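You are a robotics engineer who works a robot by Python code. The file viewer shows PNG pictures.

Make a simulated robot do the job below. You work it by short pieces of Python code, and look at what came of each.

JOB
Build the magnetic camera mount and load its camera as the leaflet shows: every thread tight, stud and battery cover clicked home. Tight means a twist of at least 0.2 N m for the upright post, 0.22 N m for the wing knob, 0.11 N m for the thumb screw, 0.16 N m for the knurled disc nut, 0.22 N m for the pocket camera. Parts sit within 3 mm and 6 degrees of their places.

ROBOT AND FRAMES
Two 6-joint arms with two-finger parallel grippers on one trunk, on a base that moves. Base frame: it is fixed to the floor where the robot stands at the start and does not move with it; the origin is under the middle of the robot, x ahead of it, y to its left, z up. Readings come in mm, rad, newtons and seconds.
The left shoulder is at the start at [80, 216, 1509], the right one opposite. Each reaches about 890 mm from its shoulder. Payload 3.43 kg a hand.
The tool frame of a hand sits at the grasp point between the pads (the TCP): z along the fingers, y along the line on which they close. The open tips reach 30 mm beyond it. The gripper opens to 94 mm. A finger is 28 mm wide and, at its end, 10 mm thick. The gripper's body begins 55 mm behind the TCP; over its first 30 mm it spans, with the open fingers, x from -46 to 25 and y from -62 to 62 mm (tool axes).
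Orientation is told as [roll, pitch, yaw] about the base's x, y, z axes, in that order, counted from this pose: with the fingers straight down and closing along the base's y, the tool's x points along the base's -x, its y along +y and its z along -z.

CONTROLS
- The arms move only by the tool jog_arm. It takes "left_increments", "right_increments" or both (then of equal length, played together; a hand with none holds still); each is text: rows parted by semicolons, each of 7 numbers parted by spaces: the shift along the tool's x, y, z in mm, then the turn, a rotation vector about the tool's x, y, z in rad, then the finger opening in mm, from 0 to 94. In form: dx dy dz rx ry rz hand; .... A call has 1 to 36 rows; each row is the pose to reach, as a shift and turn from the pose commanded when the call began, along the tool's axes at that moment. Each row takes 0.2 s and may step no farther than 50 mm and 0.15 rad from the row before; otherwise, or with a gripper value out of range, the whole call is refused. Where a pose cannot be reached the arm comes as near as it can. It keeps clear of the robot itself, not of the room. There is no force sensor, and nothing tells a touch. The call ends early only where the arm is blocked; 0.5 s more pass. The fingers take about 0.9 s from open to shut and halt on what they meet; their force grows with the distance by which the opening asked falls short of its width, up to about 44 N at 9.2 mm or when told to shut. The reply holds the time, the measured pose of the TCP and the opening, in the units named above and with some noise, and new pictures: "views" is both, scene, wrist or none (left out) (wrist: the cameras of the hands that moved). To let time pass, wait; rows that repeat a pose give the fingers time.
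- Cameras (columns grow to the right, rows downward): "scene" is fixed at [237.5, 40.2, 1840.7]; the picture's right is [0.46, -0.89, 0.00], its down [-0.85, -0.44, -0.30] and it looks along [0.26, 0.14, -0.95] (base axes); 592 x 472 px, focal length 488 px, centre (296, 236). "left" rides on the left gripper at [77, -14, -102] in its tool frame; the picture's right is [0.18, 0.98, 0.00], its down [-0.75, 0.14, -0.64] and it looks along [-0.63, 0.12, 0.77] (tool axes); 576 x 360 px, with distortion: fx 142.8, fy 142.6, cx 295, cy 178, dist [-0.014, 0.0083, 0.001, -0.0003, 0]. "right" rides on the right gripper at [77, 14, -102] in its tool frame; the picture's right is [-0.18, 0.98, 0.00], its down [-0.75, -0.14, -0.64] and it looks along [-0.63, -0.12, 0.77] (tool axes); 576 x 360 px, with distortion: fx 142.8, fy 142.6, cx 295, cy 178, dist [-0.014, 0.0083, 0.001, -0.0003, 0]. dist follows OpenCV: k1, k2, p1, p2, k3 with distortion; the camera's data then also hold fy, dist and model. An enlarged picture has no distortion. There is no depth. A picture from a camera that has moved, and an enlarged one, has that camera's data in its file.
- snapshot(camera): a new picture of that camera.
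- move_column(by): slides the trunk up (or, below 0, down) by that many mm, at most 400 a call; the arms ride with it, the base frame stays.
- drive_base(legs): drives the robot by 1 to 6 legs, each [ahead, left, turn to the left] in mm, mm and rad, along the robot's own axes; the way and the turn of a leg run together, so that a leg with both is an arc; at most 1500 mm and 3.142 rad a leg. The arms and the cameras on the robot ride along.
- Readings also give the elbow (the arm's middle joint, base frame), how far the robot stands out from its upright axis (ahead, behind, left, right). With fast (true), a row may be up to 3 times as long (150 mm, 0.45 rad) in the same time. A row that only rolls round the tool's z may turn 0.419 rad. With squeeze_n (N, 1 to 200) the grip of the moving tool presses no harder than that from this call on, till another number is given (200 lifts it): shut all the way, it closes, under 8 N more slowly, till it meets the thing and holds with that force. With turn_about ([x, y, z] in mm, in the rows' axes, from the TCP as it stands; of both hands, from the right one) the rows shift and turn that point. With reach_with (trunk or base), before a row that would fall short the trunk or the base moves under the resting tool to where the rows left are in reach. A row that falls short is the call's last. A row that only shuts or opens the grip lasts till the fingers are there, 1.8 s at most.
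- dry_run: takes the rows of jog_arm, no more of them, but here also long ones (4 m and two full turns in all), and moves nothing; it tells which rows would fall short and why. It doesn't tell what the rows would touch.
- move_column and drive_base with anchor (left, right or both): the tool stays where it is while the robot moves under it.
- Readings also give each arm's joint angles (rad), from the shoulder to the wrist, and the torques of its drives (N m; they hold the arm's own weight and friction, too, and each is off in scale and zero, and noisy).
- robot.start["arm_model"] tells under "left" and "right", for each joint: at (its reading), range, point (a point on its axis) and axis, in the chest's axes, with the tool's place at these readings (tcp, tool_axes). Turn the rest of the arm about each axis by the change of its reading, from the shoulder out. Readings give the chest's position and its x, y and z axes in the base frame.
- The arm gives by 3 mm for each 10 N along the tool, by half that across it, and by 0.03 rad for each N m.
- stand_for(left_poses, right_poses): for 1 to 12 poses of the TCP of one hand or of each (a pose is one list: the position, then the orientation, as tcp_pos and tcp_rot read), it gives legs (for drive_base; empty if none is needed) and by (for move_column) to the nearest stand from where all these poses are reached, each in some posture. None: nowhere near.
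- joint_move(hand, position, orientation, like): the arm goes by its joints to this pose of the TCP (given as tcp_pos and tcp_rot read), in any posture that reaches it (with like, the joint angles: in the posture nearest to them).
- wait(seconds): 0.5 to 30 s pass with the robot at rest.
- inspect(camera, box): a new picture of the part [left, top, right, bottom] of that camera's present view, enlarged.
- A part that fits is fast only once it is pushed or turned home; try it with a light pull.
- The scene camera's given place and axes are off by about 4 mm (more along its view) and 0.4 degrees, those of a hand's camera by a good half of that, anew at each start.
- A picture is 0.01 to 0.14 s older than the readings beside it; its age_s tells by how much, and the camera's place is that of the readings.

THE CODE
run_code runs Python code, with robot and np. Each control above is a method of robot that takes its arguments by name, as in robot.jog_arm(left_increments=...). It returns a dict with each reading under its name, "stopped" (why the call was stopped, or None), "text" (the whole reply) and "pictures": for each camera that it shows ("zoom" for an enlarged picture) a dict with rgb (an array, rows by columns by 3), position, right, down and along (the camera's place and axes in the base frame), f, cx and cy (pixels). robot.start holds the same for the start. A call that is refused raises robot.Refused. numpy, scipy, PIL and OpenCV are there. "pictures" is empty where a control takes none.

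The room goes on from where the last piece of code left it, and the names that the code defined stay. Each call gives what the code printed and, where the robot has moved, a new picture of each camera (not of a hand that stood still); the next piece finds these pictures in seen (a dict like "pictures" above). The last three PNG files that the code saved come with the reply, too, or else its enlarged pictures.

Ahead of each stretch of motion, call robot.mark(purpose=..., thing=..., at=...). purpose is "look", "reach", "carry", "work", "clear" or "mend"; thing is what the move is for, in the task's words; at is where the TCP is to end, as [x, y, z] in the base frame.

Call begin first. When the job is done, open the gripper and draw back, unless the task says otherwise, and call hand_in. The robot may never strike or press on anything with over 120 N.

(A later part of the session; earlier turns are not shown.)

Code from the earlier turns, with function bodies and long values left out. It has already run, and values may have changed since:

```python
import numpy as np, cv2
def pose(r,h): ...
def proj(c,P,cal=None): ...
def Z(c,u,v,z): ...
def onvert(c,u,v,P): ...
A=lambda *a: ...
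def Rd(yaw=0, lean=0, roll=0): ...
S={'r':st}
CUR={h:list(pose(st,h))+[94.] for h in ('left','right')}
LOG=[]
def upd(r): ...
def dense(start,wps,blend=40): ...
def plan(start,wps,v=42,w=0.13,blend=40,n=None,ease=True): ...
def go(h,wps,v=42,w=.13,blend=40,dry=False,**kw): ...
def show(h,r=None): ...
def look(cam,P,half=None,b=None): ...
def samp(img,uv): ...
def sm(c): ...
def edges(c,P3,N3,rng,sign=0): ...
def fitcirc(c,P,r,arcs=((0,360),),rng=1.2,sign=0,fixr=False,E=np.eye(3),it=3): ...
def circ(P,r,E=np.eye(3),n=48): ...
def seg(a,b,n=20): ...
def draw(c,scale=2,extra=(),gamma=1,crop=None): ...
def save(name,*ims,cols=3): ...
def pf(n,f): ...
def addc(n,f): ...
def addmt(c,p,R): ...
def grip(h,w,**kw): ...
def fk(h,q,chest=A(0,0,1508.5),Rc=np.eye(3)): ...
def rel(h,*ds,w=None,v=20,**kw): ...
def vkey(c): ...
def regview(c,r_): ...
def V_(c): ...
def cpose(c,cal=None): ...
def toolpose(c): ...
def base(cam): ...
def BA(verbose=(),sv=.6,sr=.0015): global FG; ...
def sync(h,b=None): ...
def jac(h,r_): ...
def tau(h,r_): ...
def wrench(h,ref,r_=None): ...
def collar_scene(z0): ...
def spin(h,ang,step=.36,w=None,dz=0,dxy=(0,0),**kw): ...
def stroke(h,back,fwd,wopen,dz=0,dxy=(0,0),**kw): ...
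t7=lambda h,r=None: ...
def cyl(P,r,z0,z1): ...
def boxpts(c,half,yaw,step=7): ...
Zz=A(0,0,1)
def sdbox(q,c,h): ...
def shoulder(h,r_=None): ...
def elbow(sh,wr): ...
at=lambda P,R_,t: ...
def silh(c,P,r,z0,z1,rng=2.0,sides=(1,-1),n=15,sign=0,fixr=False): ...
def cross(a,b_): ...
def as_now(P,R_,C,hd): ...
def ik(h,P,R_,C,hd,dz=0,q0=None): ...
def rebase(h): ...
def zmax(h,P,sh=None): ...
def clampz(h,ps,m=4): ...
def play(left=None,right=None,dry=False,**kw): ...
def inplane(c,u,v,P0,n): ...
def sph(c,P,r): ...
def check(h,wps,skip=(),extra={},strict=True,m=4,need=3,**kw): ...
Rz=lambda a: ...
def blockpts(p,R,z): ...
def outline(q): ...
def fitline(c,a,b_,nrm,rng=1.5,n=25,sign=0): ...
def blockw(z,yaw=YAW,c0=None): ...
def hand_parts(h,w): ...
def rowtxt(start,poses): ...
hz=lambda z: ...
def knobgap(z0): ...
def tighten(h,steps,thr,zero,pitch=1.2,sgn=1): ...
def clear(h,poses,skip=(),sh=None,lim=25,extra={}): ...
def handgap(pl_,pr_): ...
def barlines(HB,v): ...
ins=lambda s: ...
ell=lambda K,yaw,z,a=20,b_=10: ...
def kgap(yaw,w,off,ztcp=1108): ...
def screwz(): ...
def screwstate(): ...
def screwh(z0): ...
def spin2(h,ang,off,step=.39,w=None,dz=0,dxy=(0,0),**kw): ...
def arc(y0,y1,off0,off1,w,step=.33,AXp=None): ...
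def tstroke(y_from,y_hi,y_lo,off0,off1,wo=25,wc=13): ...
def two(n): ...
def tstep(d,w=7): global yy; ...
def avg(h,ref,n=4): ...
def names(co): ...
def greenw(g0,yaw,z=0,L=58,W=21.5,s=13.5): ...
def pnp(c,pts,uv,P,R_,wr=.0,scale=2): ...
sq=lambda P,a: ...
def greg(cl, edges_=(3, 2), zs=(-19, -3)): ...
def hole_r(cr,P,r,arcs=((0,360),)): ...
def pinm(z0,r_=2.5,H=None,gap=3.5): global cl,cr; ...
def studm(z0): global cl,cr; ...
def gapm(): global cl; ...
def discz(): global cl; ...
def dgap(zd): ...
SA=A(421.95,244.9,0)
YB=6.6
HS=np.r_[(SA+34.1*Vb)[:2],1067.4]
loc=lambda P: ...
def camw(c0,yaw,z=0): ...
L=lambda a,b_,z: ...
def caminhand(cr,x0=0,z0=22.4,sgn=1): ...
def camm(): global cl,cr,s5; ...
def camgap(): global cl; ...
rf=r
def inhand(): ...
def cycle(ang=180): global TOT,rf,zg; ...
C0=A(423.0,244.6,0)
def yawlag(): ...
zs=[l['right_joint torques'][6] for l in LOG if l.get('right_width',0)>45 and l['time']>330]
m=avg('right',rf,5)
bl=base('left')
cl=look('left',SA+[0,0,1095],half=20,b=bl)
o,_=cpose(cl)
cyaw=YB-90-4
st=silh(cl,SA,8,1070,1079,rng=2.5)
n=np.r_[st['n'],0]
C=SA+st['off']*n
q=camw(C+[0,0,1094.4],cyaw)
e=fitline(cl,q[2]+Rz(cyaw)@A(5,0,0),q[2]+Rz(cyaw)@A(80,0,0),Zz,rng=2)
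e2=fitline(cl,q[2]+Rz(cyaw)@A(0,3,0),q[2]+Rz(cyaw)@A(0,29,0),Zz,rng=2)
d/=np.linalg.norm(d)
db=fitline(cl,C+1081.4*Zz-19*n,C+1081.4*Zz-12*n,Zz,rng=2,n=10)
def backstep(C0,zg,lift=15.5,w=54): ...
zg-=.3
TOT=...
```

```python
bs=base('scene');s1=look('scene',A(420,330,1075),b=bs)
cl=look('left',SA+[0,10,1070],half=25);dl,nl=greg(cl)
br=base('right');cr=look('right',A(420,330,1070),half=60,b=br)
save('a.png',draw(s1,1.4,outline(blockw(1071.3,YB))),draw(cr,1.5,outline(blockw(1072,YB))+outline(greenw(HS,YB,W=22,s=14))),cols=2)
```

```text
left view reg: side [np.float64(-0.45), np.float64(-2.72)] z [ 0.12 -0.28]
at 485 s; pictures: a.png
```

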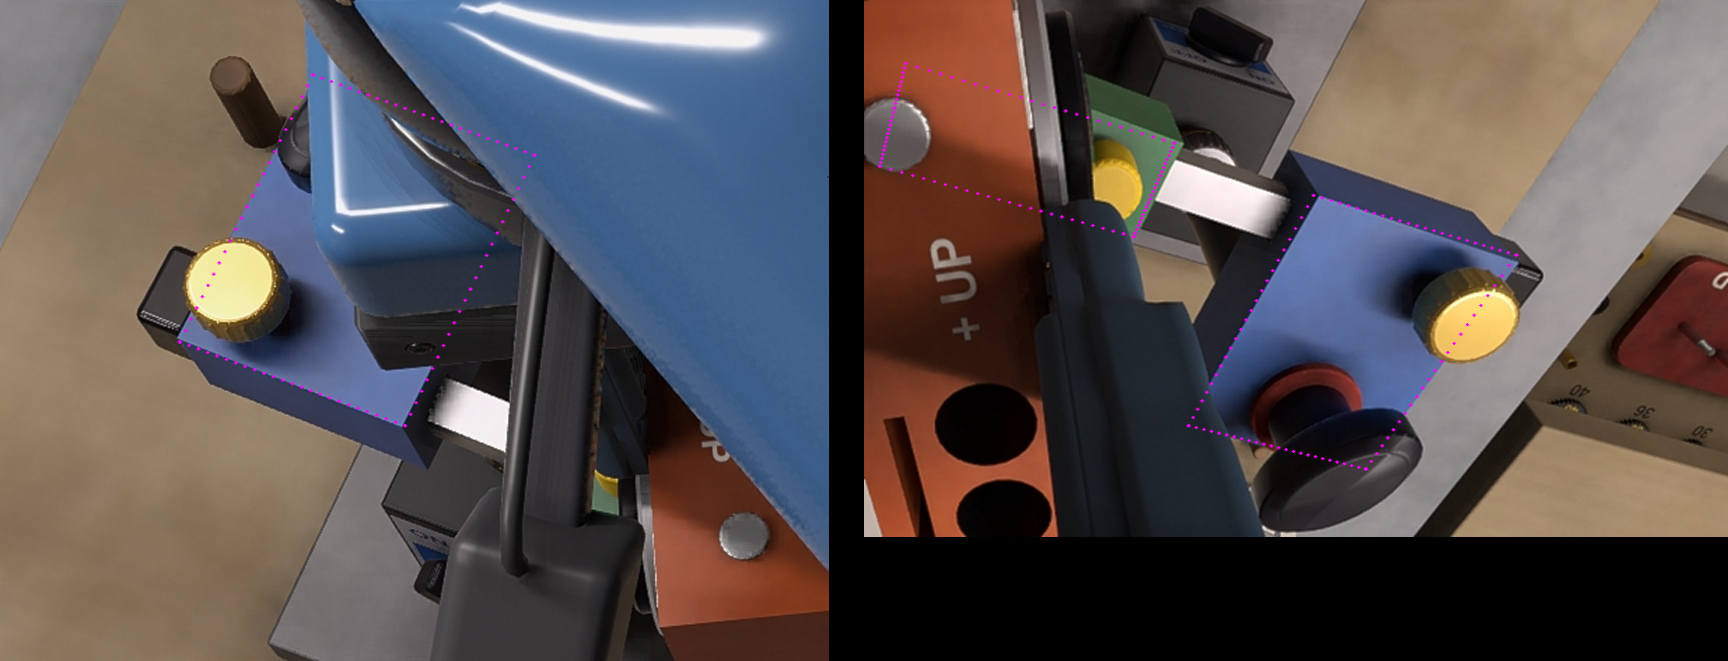

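```python
for a in (6,6):
    r=spin('right',a,dz=0,dxy=(.4,0));TOT+=a;print(TOT,'tau %.2f'%(t7('right')+.14),'lag %.2f'%yawlag(),'w',r['right_width'],wrench('right',rf),pose(r,'right')[0]-CUR['right'][0])
cr=inhand();save('b.png',draw(look('left',SA+[0,0,1095],half=20),1.5,gamma=.7),draw(cr,1.5),cols=2)
```

```text
1535 tau 0.27 lag 0.84 w 30.8 [ 3.81 -0.04  0.09  0.06 -0.22 -0.21] [-4.3   0.8   1.66]
1541 tau 0.33 lag 0.66 w 30.8 [ 3.94 -0.08  0.85 -0.02 -0.25 -0.27] [-4.6   0.8   1.66]
[array([ 0.36, -0.03]), array([-0.21, -0.1 ]), array([0.62, 0.02]), array([0.03, 0.01])]
top z in tool 21.6 x 0.55 y 0.42
at 486 s; pictures: scene, right, b.png
```

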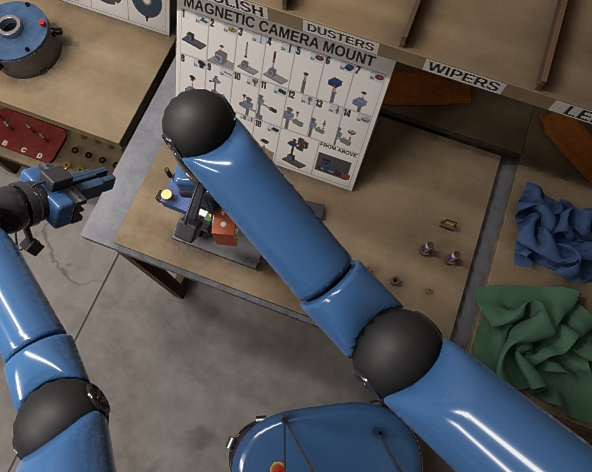

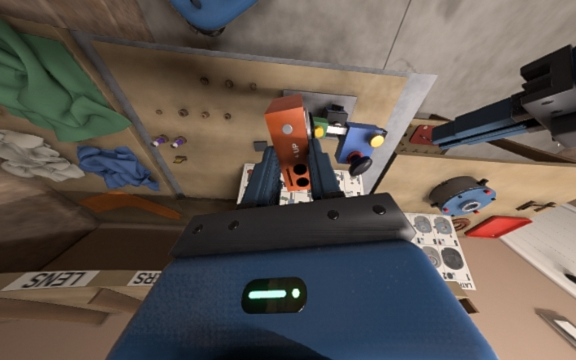

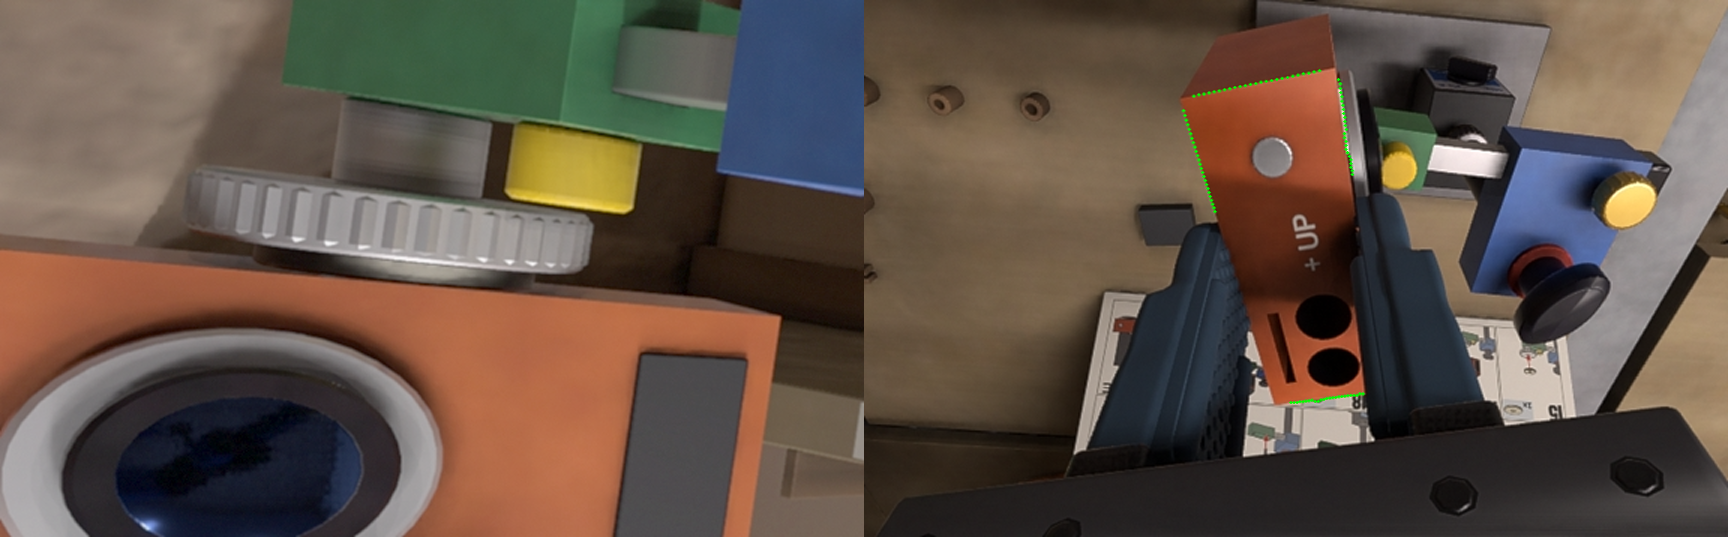

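```python
for a in (12,12,12):
    r=spin('right',a,dz=a/360*1.27,dxy=(.25,0));TOT+=a;tq=t7('right')+.14;print(TOT,'tau %.2f'%tq,'lag %.2f'%yawlag(),'w',r['right_width'],wrench('right',rf),pose(r,'right')[0]-CUR['right'][0])
    if tq>=.42: break
cr=inhand();save('c.png',draw(look('left',SA+[0,0,1085],half=20),1.5,gamma=.7),draw(cr,1.5),cols=2)
```

```text
1553 tau 0.42 lag 0.74 w 30.8 [ 8.04  3.27  3.17 -0.81  0.11 -0.35] [-5.35  0.4   1.6 ]
[array([ 0.35, -0.04]), array([-0.18, -0.03]), array([0.54, 0.01]), array([-0.05,  0.04])]
top z in tool 21.7 x 0.53 y 0.33
at 486 s; pictures: scene, right, c.png
```

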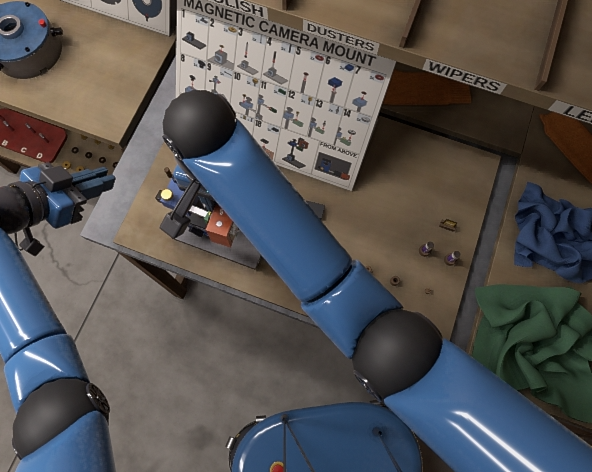

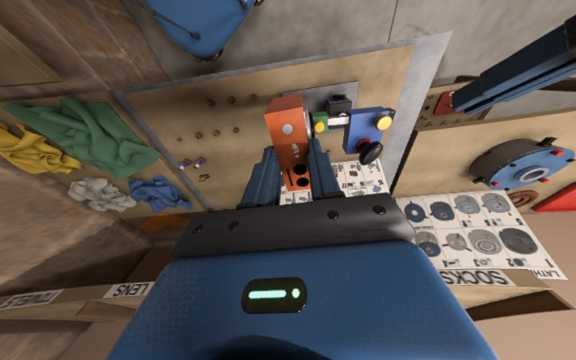

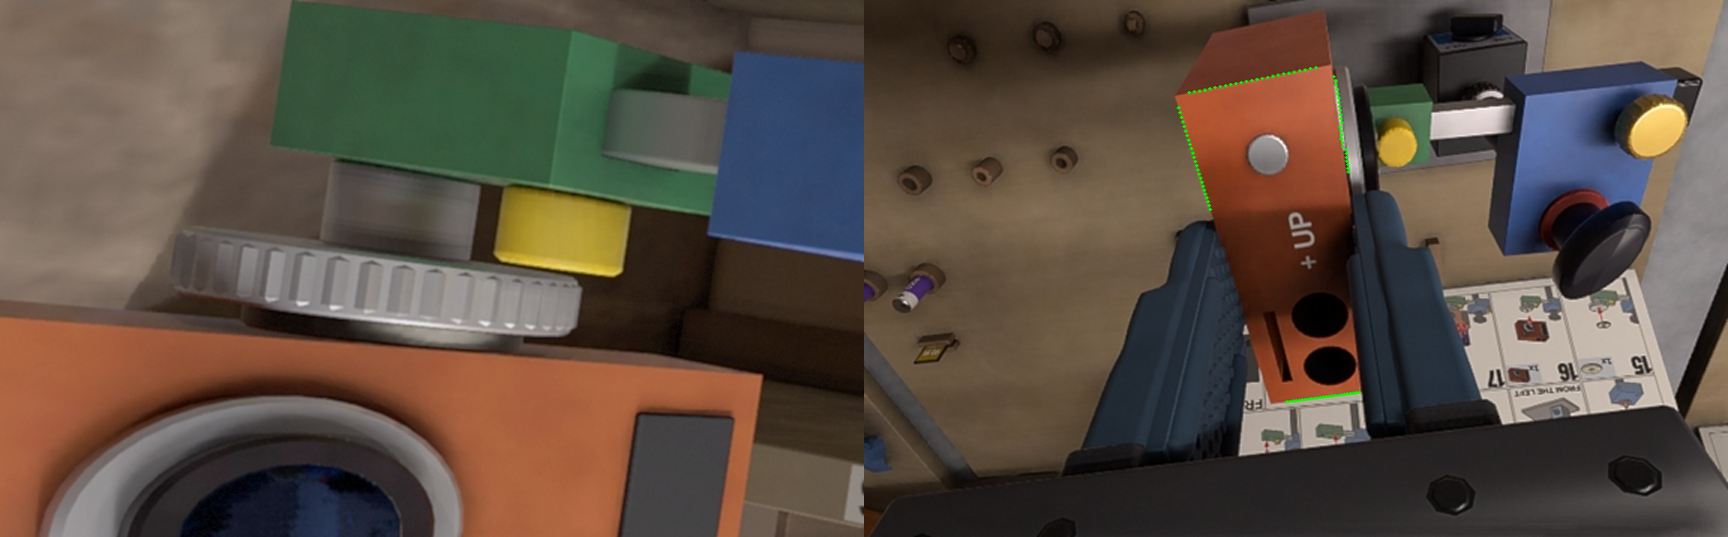

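```python
p,R,w=CUR['right']
robot.mark(purpose='clear',thing='pocket camera',at=list(np.round(p+[-2,0,18],1)))
R1=Rz(.6)@R
r=play(right=[(p+[-2.5,0,1],R1,w),(p+[-2.5,0,1],R1,46),(p+[-2.5,0,8],R1,48),(p+[-2.5,0,17],R1,48),(p+[-2.5,0,20],R1,48)]);show('right')
bs=base('scene');s1=look('scene',A(420,300,1090),b=bs)
br=base('right');cr=look('right',SA+[0,25,1130],half=75,b=br)
cl=look('left',SA+[0,10,1070],half=25);dl,nl=greg(cl)
save('d.png',draw(s1,1.4,outline(blockw(1071.3,YB))+outline(greenw(HS,YB,W=22,s=14))),draw(cr,1.5,outline(blockw(1072,YB))+outline(greenw(HS,YB,W=22,s=14))+outline(camw(SA+[0,0,1155.5],188.6))),cols=2)
```

```text
right t 488.8 pos [ 418.4  244.5 1198.8] err [-3.15 -0.1   2.1 ] rot err deg [ 0.1   0.07 -0.2 ] w 48.1 
  q [-0.618, 0.902, 0.0, 1.08, 0.003, -1.981, 1.073] tau [0.44, 25.49, 0.2, 4.55, -0.02, 0.32, -0.12] chest z 1506.6
left view reg: side [np.float64(0.97), np.float64(-0.67)] z [ 0.65 -0.25]
at 489 s; pictures: scene, right, d.png
```

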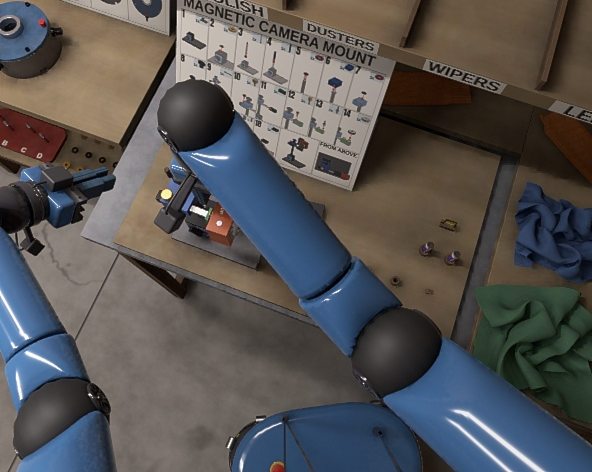

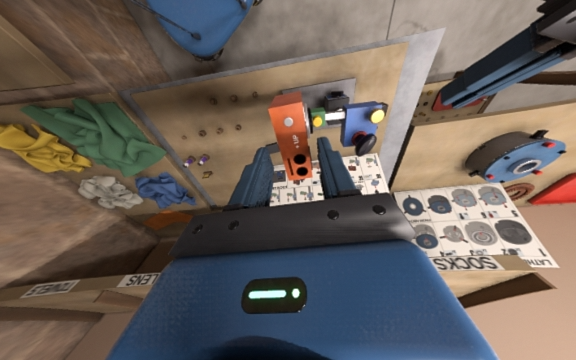

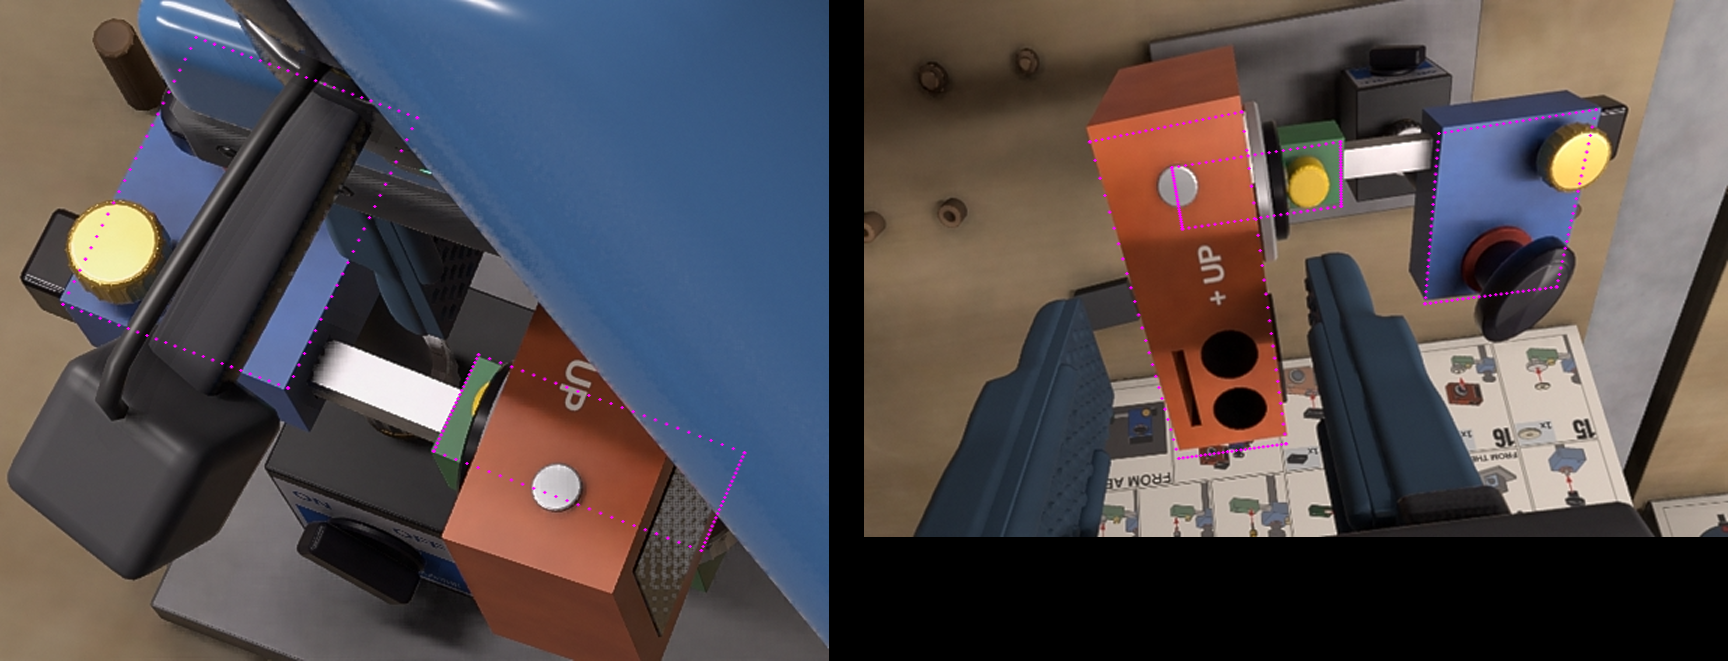

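```python
print(TOT,S['r']['right_joint angles'],S['r']["right joints allow a turn about the tool's z of"])
tp,tR=toolpose(cr);cr['ov']=[];Ct=SA+[-2.5,0,1155.5];X=Rz(188.6)@A(1,0,0);Y=Rz(188.6)@A(0,-1,0)
e=[fitline(cr,Ct+45*X-13*Y,Ct+45*X+13*Y,X,rng=2.5),fitline(cr,Ct-45*X-11*Y,Ct-45*X+11*Y,X,rng=2.5),fitline(cr,Ct+43*X+16*Y,Ct-40*X+16*Y,Y,rng=1),fitline(cr,Ct+43*X-16*Y,Ct-20*X-16*Y,Y,rng=1.5)];print(e)
lf=look('right',A(700,150,905),half=70,b=br)
save('a.png',draw(cr,1.3),draw(look('scene',A(668,215,885),half=30),1.5),cols=2)
```

```text
1553 [-0.618, 0.902, 0.0, 1.08, 0.003, -1.981, 1.073] [1.92, -4.014]
[array([0.53, 0.05]), array([0.34, 0.  ]), array([ 0.32, -0.07]), array([-0.03,  0.08])]
at 489 s; pictures: a.png
```

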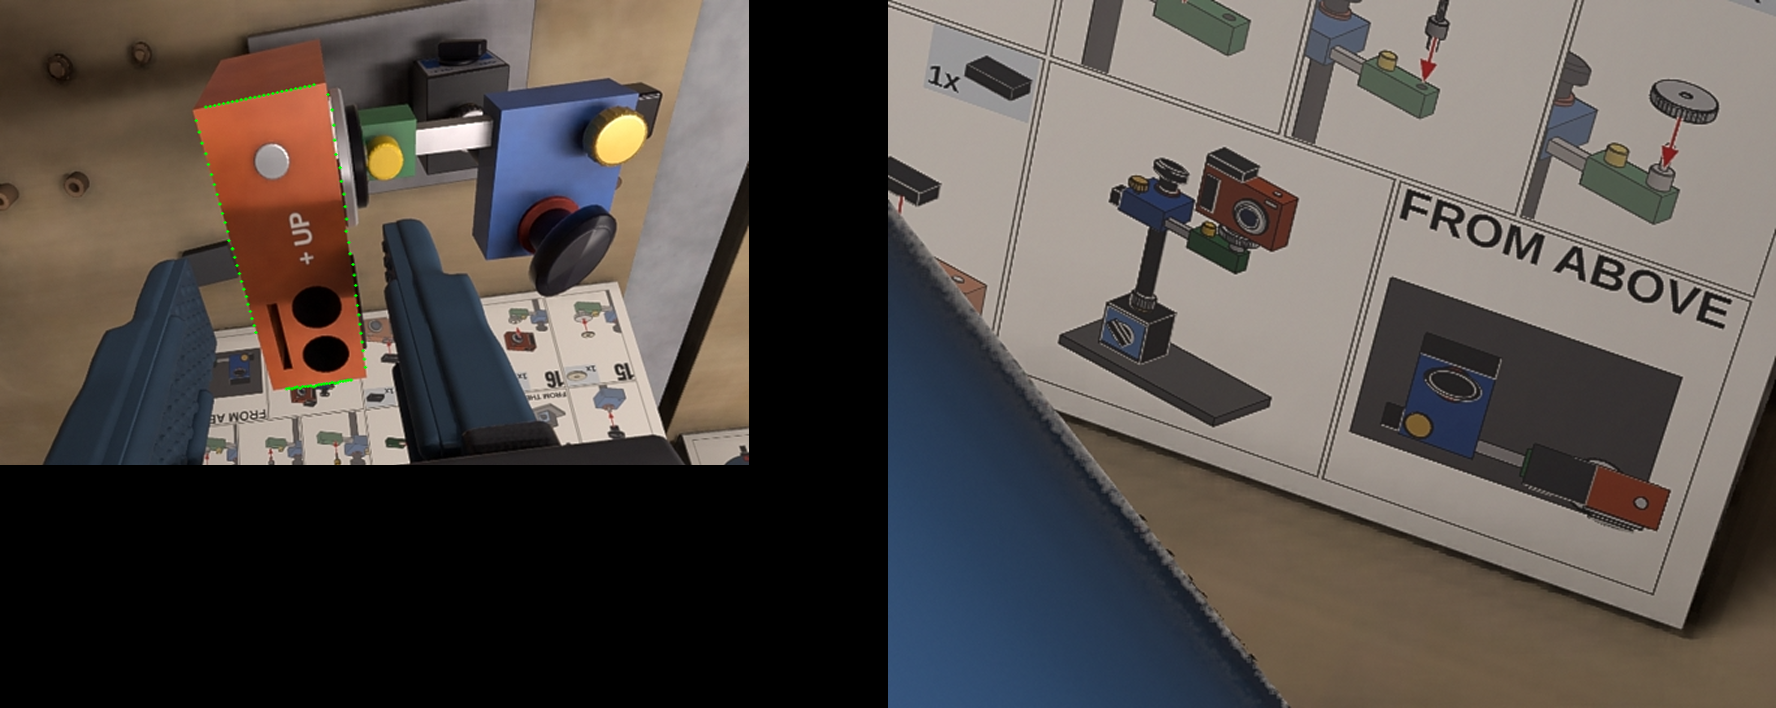

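```python
robot.mark(purpose='mend',thing='pocket camera',at=[421,245,1177])
d0=draw(look('left',SA+[0,0,1085],half=20),1.5,gamma=.7)
zg=1176.2;Rq_=Rd(8.6,0);P1=A(421.9,244.8,zg)
r=play(right=[(P1+[0,0,14],Rq_,46),(P1+[0,0,5],Rq_,44),(P1+[0,0,1],Rq_,42),(P1,Rq_,42)]);rf=r
r=grip('right',0);show('right');cr=inhand()
r=spin('right',-76,step=.2,dz=-.27,dxy=(.3,0));TOT-=76;show('right');print(TOT,wrench('right',rf))
cr=inhand();save('b.png',d0,draw(look('left',SA+[0,0,1085],half=20),1.5,gamma=.7),cols=2)
```

```text
right t 491.3 pos [ 421.2  244.7 1178.9] err [-0.7 -0.1  2.7] rot err deg [-0.03  0.23 -0.01] w 31.0 
  q [-0.618, 0.887, 0.0, 1.045, 0.003, -1.934, 1.08] tau [0.55, 24.19, 0.11, 3.99, 0.02, 0.62, -0.16] chest z 1506.7
[array([0.26, 0.04]), array([ 0.73, -0.02]), array([0.37, 0.04]), array([0.08, 0.05])]
top z in tool 23.0 x 0.10 y 0.15
right t 493.3 pos [ 422.1  245.8 1180.1] err [-0.1   1.    3.63] rot err deg [-0.1  -0.39 -0.49] w 30.9 
  q [-0.618, 0.888, 0.0, 1.04, -0.009, -1.93, -0.241] tau [-1.39, 23.43, 0.02, 3.85, 0.94, 0.22, -0.32] chest z 1506.7
1477 [-2.5  -0.65 -3.28  0.35  0.35  0.2 ]
[array([0.22, 0.01]), array([0.17, 0.07]), array([0.42, 0.05]), array([0.19, 0.02])]
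top z in tool 22.3 x 0.24 y 0.31
at 493 s; pictures: scene, right, b.png
```

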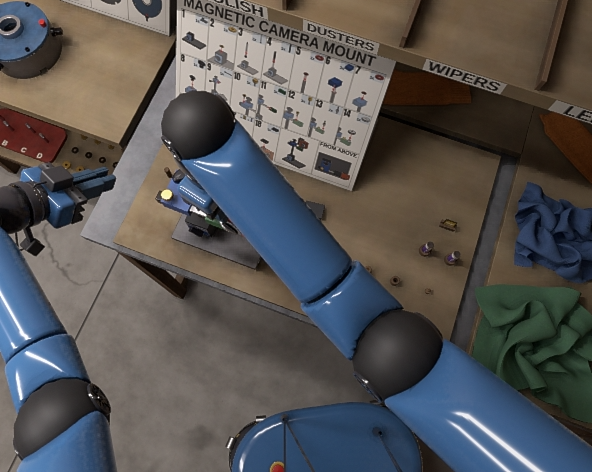

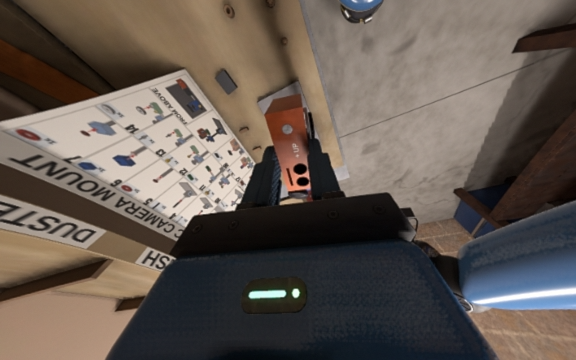

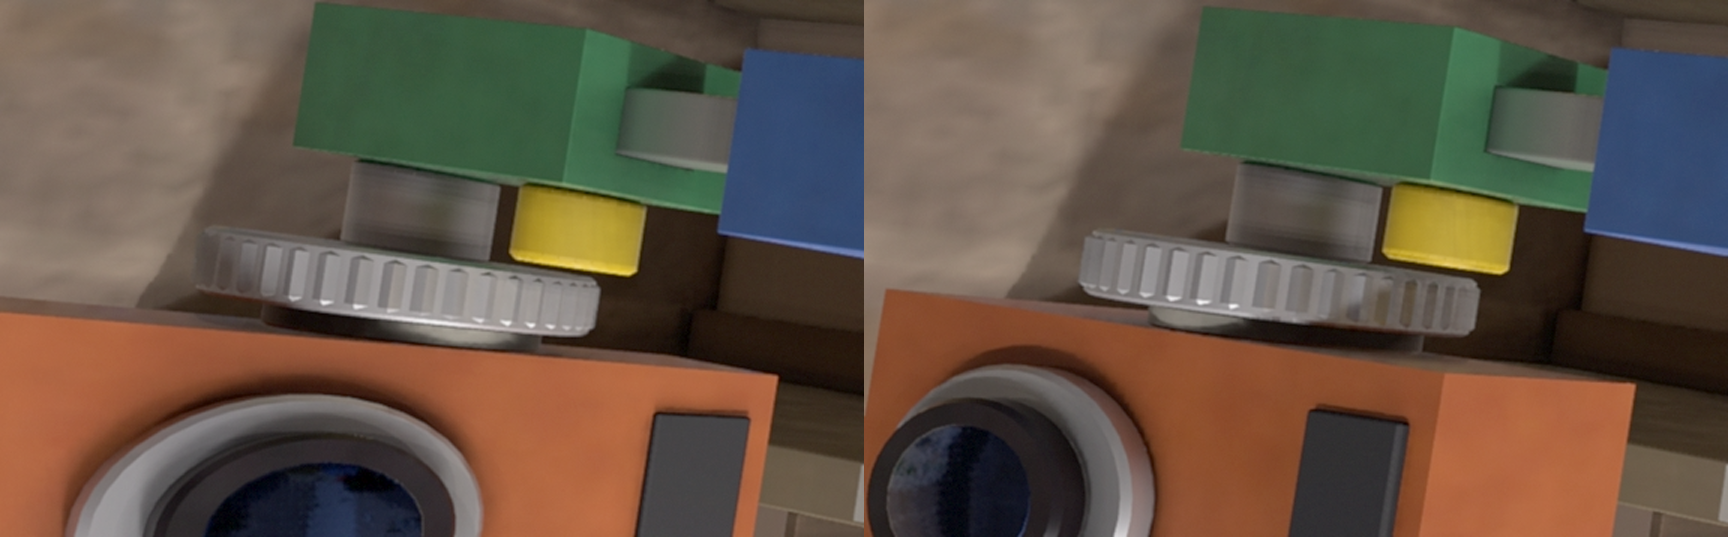

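```python
def discphase():
    cl=look('left',SA+[0,0,1085],half=20);st=silh(cl,SA,21,1084,1089,rng=3.5,n=8);C=SA+st['off']*np.r_[st['n'],0]
    az=np.arange(80,167,.5);I=np.mean([samp(sm(cl),proj(cl,C+np.c_[21*np.cos(np.radians(az)),21*np.sin(np.radians(az)),np.full(len(az),z)])[None])[0].sum(1) for z in (1085.5,1087,1088.5)],0)
    I=I-np.convolve(np.pad(I,10,'edge'),np.ones(21)/21,'valid');ns=np.arange(28,48);F=[(I*np.hanning(len(I))*np.exp(-1j*n*np.radians(az-123))).sum() for n in ns]
    k=int(np.argmax(np.abs(F)));print('disc: off %.1f r %.1f flutes %d phase(36) %.1f deg'%(st['off'],st['r'],ns[k],-np.degrees(np.angle(F[8]))/36));return cl
def cyc(sg,ang=180,check=True):
    # sg=+1: clockwise stroke (step back counter-clockwise); sg=-1: the reverse
    global zg,TOT,rf
    zg=1176.0+(1553-TOT)/360*1.27;p,R,_=CUR['right'];lift=15;ps=[(p,R,52)]
    for a,dz in [(2,7),(9,13),(27,lift),(50,lift),(74,lift),(98,lift),(122,lift),(146,lift),(164,lift-1),(174,9),(179,3),(180,0)]:
        f=min(1,a/90);ps.append((np.r_[p[:2]*(1-f)+C0[:2]*f,max(zg+dz,p[2] if a<30 else 0)],Rz(sg*a)@R,52 if a<175 else 46))
    rf=play(right=ps,fast=True);r=grip('right',0);w_=r['right_width'];inhand()
    if not 30<w_<32.2: print('width',w_);return False
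    r=spin('right',sg*ang,step=.39,dz=sg*ang/360*1.27);TOT+=sg*ang;wv=wrench('right',rf);print(TOT,'t7',t7('right'),wv,pose(r,'right')[0]-CUR['right'][0],r['right_width'])
    return abs(t7('right')+.14)<.25 and np.abs(wv[:3]).max()<12
C0=A(422.6,244.8,0);discphase()
for k in range(2):
    ok=cyc(-1);cl=discphase()
    if not ok: break
save('c.png',draw(cl,1.5,gamma=.7))
```

```text
disc: off 1.2 r 21.5 flutes 35 phase(36) 3.1 deg
[array([-0.52, -0.04]), array([-0.17, -0.02]), array([ 0.08, -0.05]), array([-0.25,  0.02])]
top z in tool 22.9 x -0.64 y -0.14
1297 t7 -0.32 [-1.18 -1.61 -0.71  0.32  0.66  0.16] [-0.5  1.9  3.2] 30.9
disc: off 1.2 r 21.5 flutes 36 phase(36) 2.4 deg
[array([-0.26, -0.02]), array([0.02, 0.02]), array([0.27, 0.16]), array([-0.16, -0.01])]
top z in tool 22.8 x -0.35 y 0.01
1117 t7 -0.31 [-2.81 -2.63 -1.45  0.39  0.21  0.07] [-0.6   0.8   2.56] 31.1
disc: off 0.4 r 22.1 flutes 37 phase(36) 0.1 deg
at 508 s; pictures: scene, c.png
```

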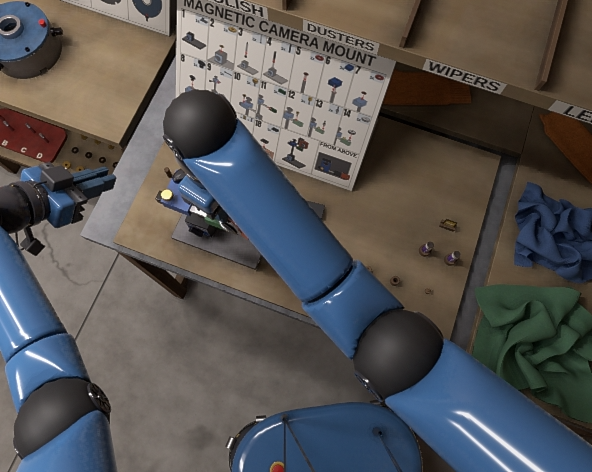

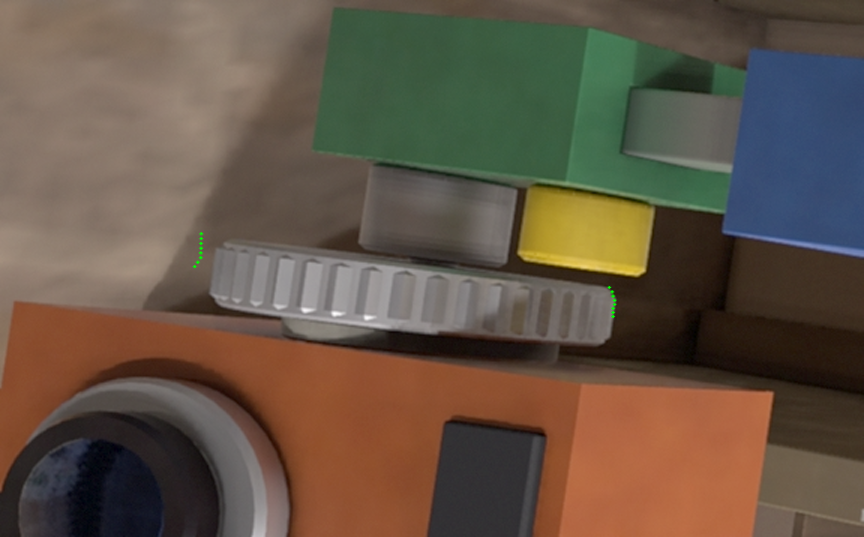

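```python
ims=[]
for k in range(3):
    ok=cyc(-1);ims.append(draw(look('left',SA+[0,0,1088],half=20),1.1,gamma=.7))
    if not ok: break
save('d.png',*ims)
```

```text
[array([-0.85,  0.01]), array([-1.05,  0.01]), array([ 0.04, -0.01]), array([-0.36,  0.  ])]
top z in tool 22.1 x -0.78 y -0.13
937 t7 -0.32 [ 0.05  2.56  0.15 -0.31  0.46  0.21] [-1.1   0.8   2.63] 30.7
[array([-0.76, -0.08]), array([-0.32,  0.  ]), array([0.36, 0.18]), array([-0.08, -0.  ])]
top z in tool 23.0 x -0.91 y 0.07
757 t7 -0.1 [-2.57 -1.97 -1.29  0.5   0.03 -0.08] [-0.8   1.1   2.09] 31.1
[array([-0.48, -0.1 ]), array([-0.32, -0.02]), array([ 0.24, -0.03]), array([-0.1 , -0.02])]
top z in tool 22.6 x -0.53 y 0.04
577 t7 -0.27 [-4.43 -4.41 -0.92  0.38 -0.3   0.03] [-2.1   0.7   0.86] 31.0
at 530 s; pictures: scene, d.png
```

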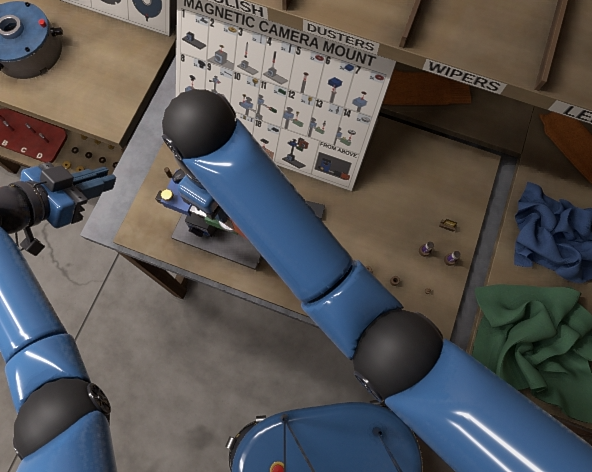

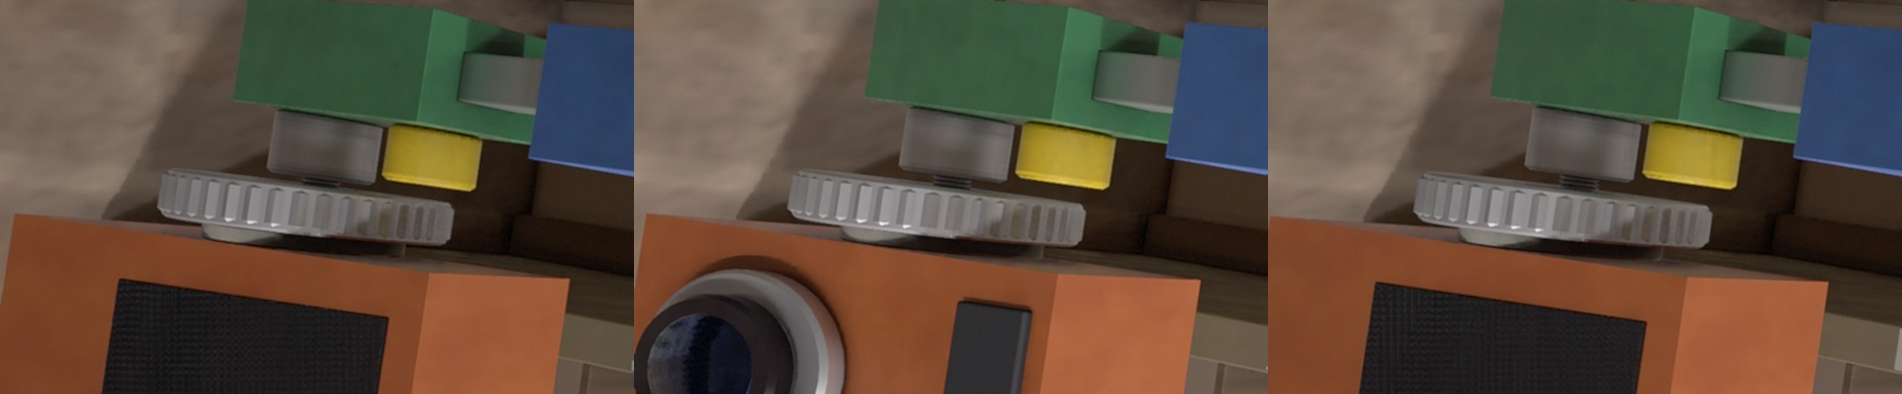

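```python
ims=[]
for k in range(2):
    ok=cyc(-1);ims.append(draw(look('left',SA+[0,0,1088],half=20),1.5,gamma=.7))
    if not ok: break
save('a.png',*ims)
```

```text
[array([-0.7 , -0.13]), array([-0.91, -0.06]), array([0.73, 0.12]), array([-0.12, -0.03])]
top z in tool 22.1 x -0.63 y 0.34
397 t7 -0.24 [-2.85 -3.3   1.19  0.46  0.08  0.03] [-1.8   0.2   0.52] 31.2
[array([-0.29, -0.08]), array([ 0.48, -0.01]), array([ 0.23, -0.06]), array([0.04, 0.  ])]
top z in tool 23.4 x -0.55 y 0.01
217 t7 -0.29 [-3.1  -0.94 -2.31  0.03 -0.53  0.16] [-1.7   0.6   1.59] 31.0
at 545 s; pictures: scene, a.png
```

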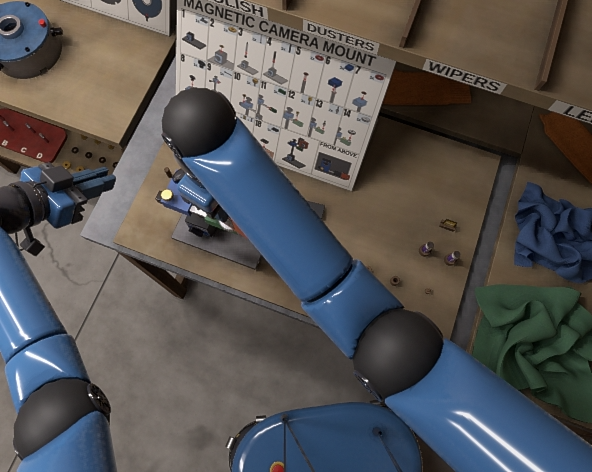

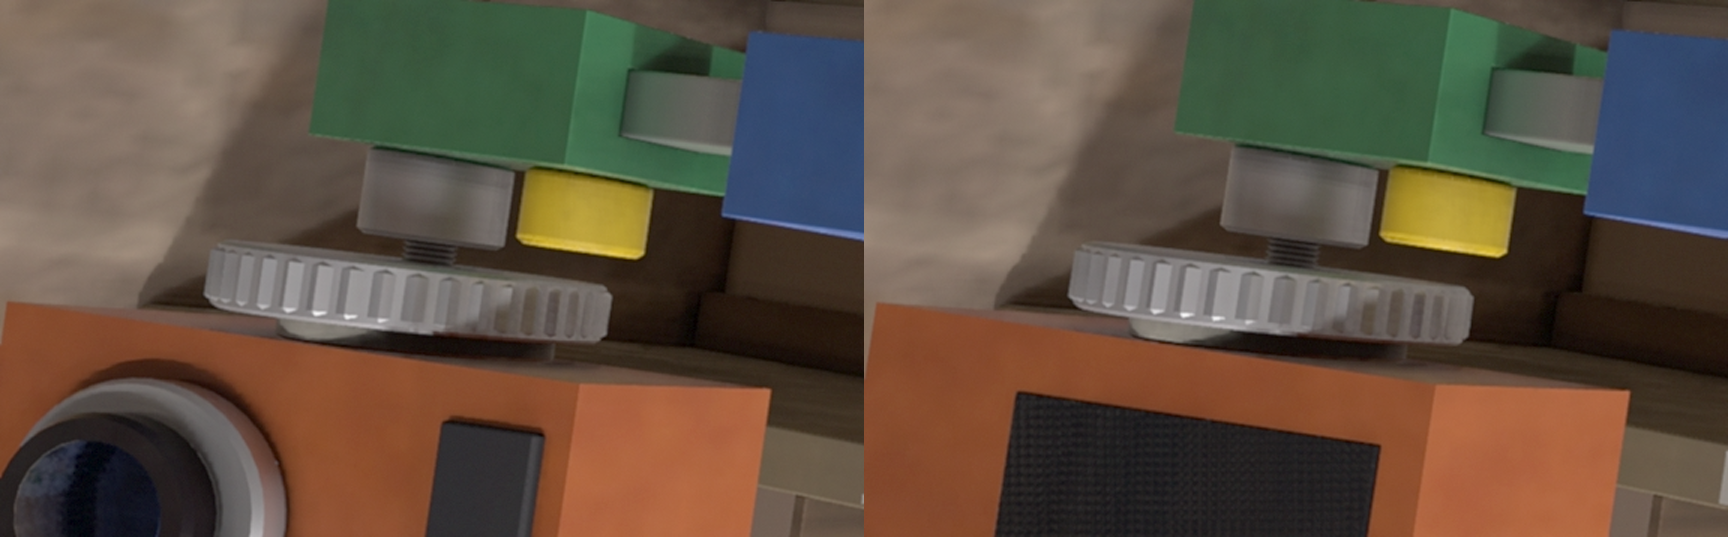

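```python
C0=A(422.9,245.0,0)
ok=cyc(-1,209);i1=draw(look('left',SA+[0,0,1088],half=20),1.5,gamma=.7);rm=S['r']
r=rel('right',A(0,0,3.5),v=2.5);show('right');print(wrench('right',rf))
i2=draw(look('left',SA+[0,0,1088],half=20),1.5,gamma=.7)
save('b.png',i1,i2)
```

```text
[array([-0.25, -0.06]), array([-0.43, -0.  ]), array([ 0.14, -0.01]), array([-0.18,  0.01])]
top z in tool 22.2 x -0.19 y 0.01
8 t7 -0.23 [-2.58 -1.51 -1.41  0.2  -0.37  0.09] [-2.   -0.4   1.15] 30.8
right t 552.4 pos [ 421.8  246.  1183.4] err [-1.1   1.   -1.55] rot err deg [ 0.13 -0.01 -0.27] w 30.8 
  q [-0.618, 0.888, 0.0, 1.059, -0.002, -1.946, -0.752] tau [-0.35, 27.57, 0.65, 5.84, 0.07, 0.12, -0.12] chest z 1506.4
[-1.46  0.17  3.79 -0.24 -0.19 -0.02]
at 552 s; pictures: scene, right, b.png
```

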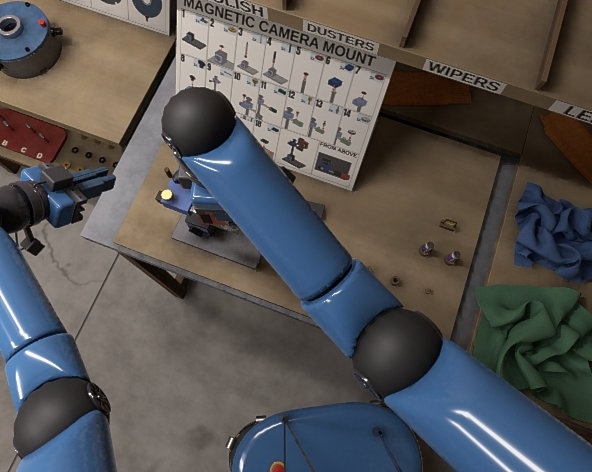

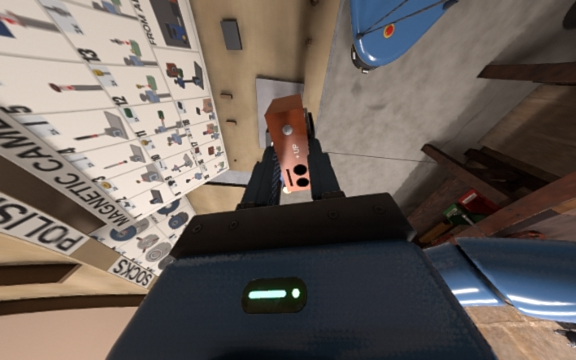

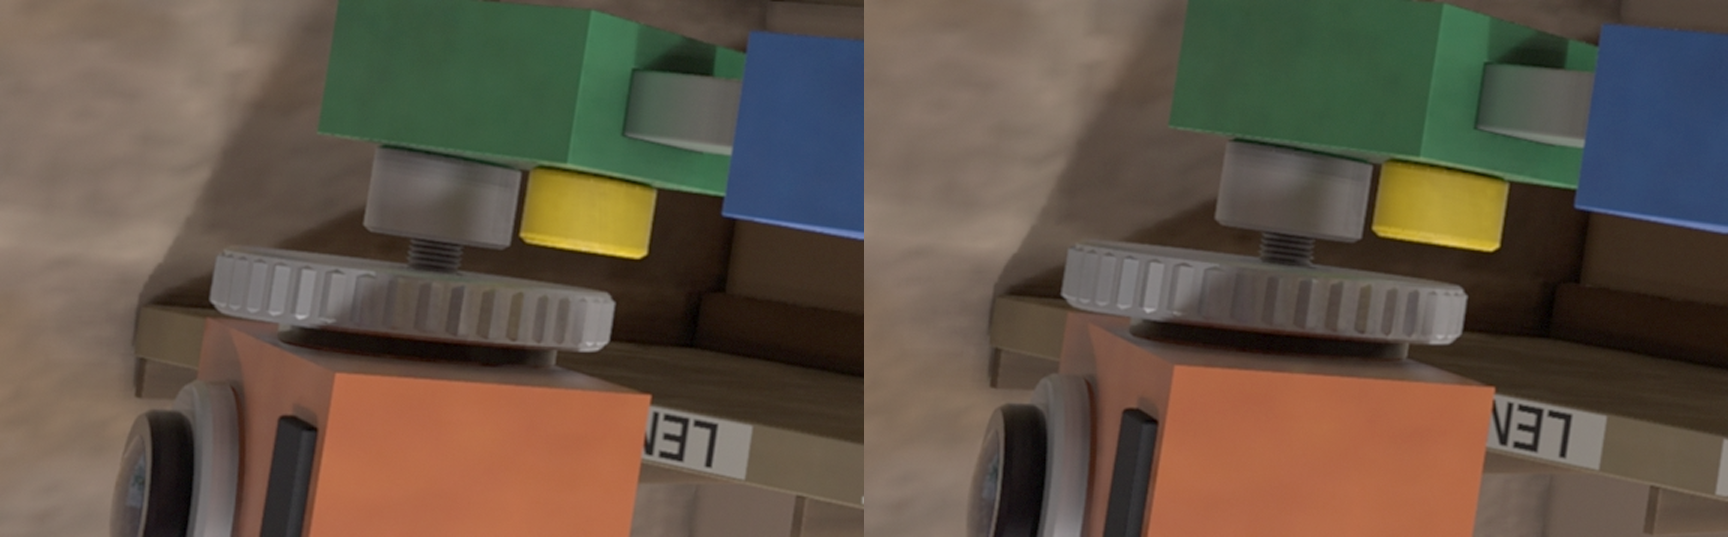

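```python
ims=[]
for k in range(4):
    r=spin('right',-30,dz=-.4);TOT-=30;wv=wrench('right',rf);ez=(pose(r,'right')[0]-CUR['right'][0]);print(TOT,t7('right'),wv,ez)
    cl=look('left',SA+[0,0,1088],half=20);ims.append(draw(cl,1.3,gamma=.7))
    st=silh(cl,SA,8,1070,1079,rng=2.5);n=np.r_[st['n'],0];C=SA+st['off']*n
    a=fitline(cl,C+1081.6*Zz-6.8*n,C+1081.6*Zz-4*n,Zz,rng=1.8,n=6)[0]+1081.6;b=fitline(cl,C+1088*Zz-18*n,C+1088*Zz-9.5*n,Zz,rng=3,n=10)[0]+1088;print('  gap',a,b,b-a)
    if b-a>6.3 or ez[2]>0: break
save('c.png',*ims,cols=2)
```

```text
-22 -0.27 [ 0.57  2.18  5.91 -0.19  0.58  0.13] [-2.5   1.5  -0.75]
  gap 1082.7099999999998 1087.24 4.5300000000002
-52 -0.28 [ 2.28  9.    5.83 -1.24  0.81  0.14] [-0.4   0.6  -1.35]
  gap 1082.8799999999999 1087.34 4.460000000000036
-82 -0.2 [ 1.24  1.69  1.1  -0.22  0.25  0.06] [-2.8   0.6  -0.35]
  gap 1082.1899999999998 1086.61 4.420000000000073
-112 -0.1 [-0.91  0.46  0.53 -0.27 -0.27 -0.04] [-2.1   0.4   2.05]
  gap 1082.48 1086.87 4.389999999999873
at 557 s; pictures: scene, right, c.png
```

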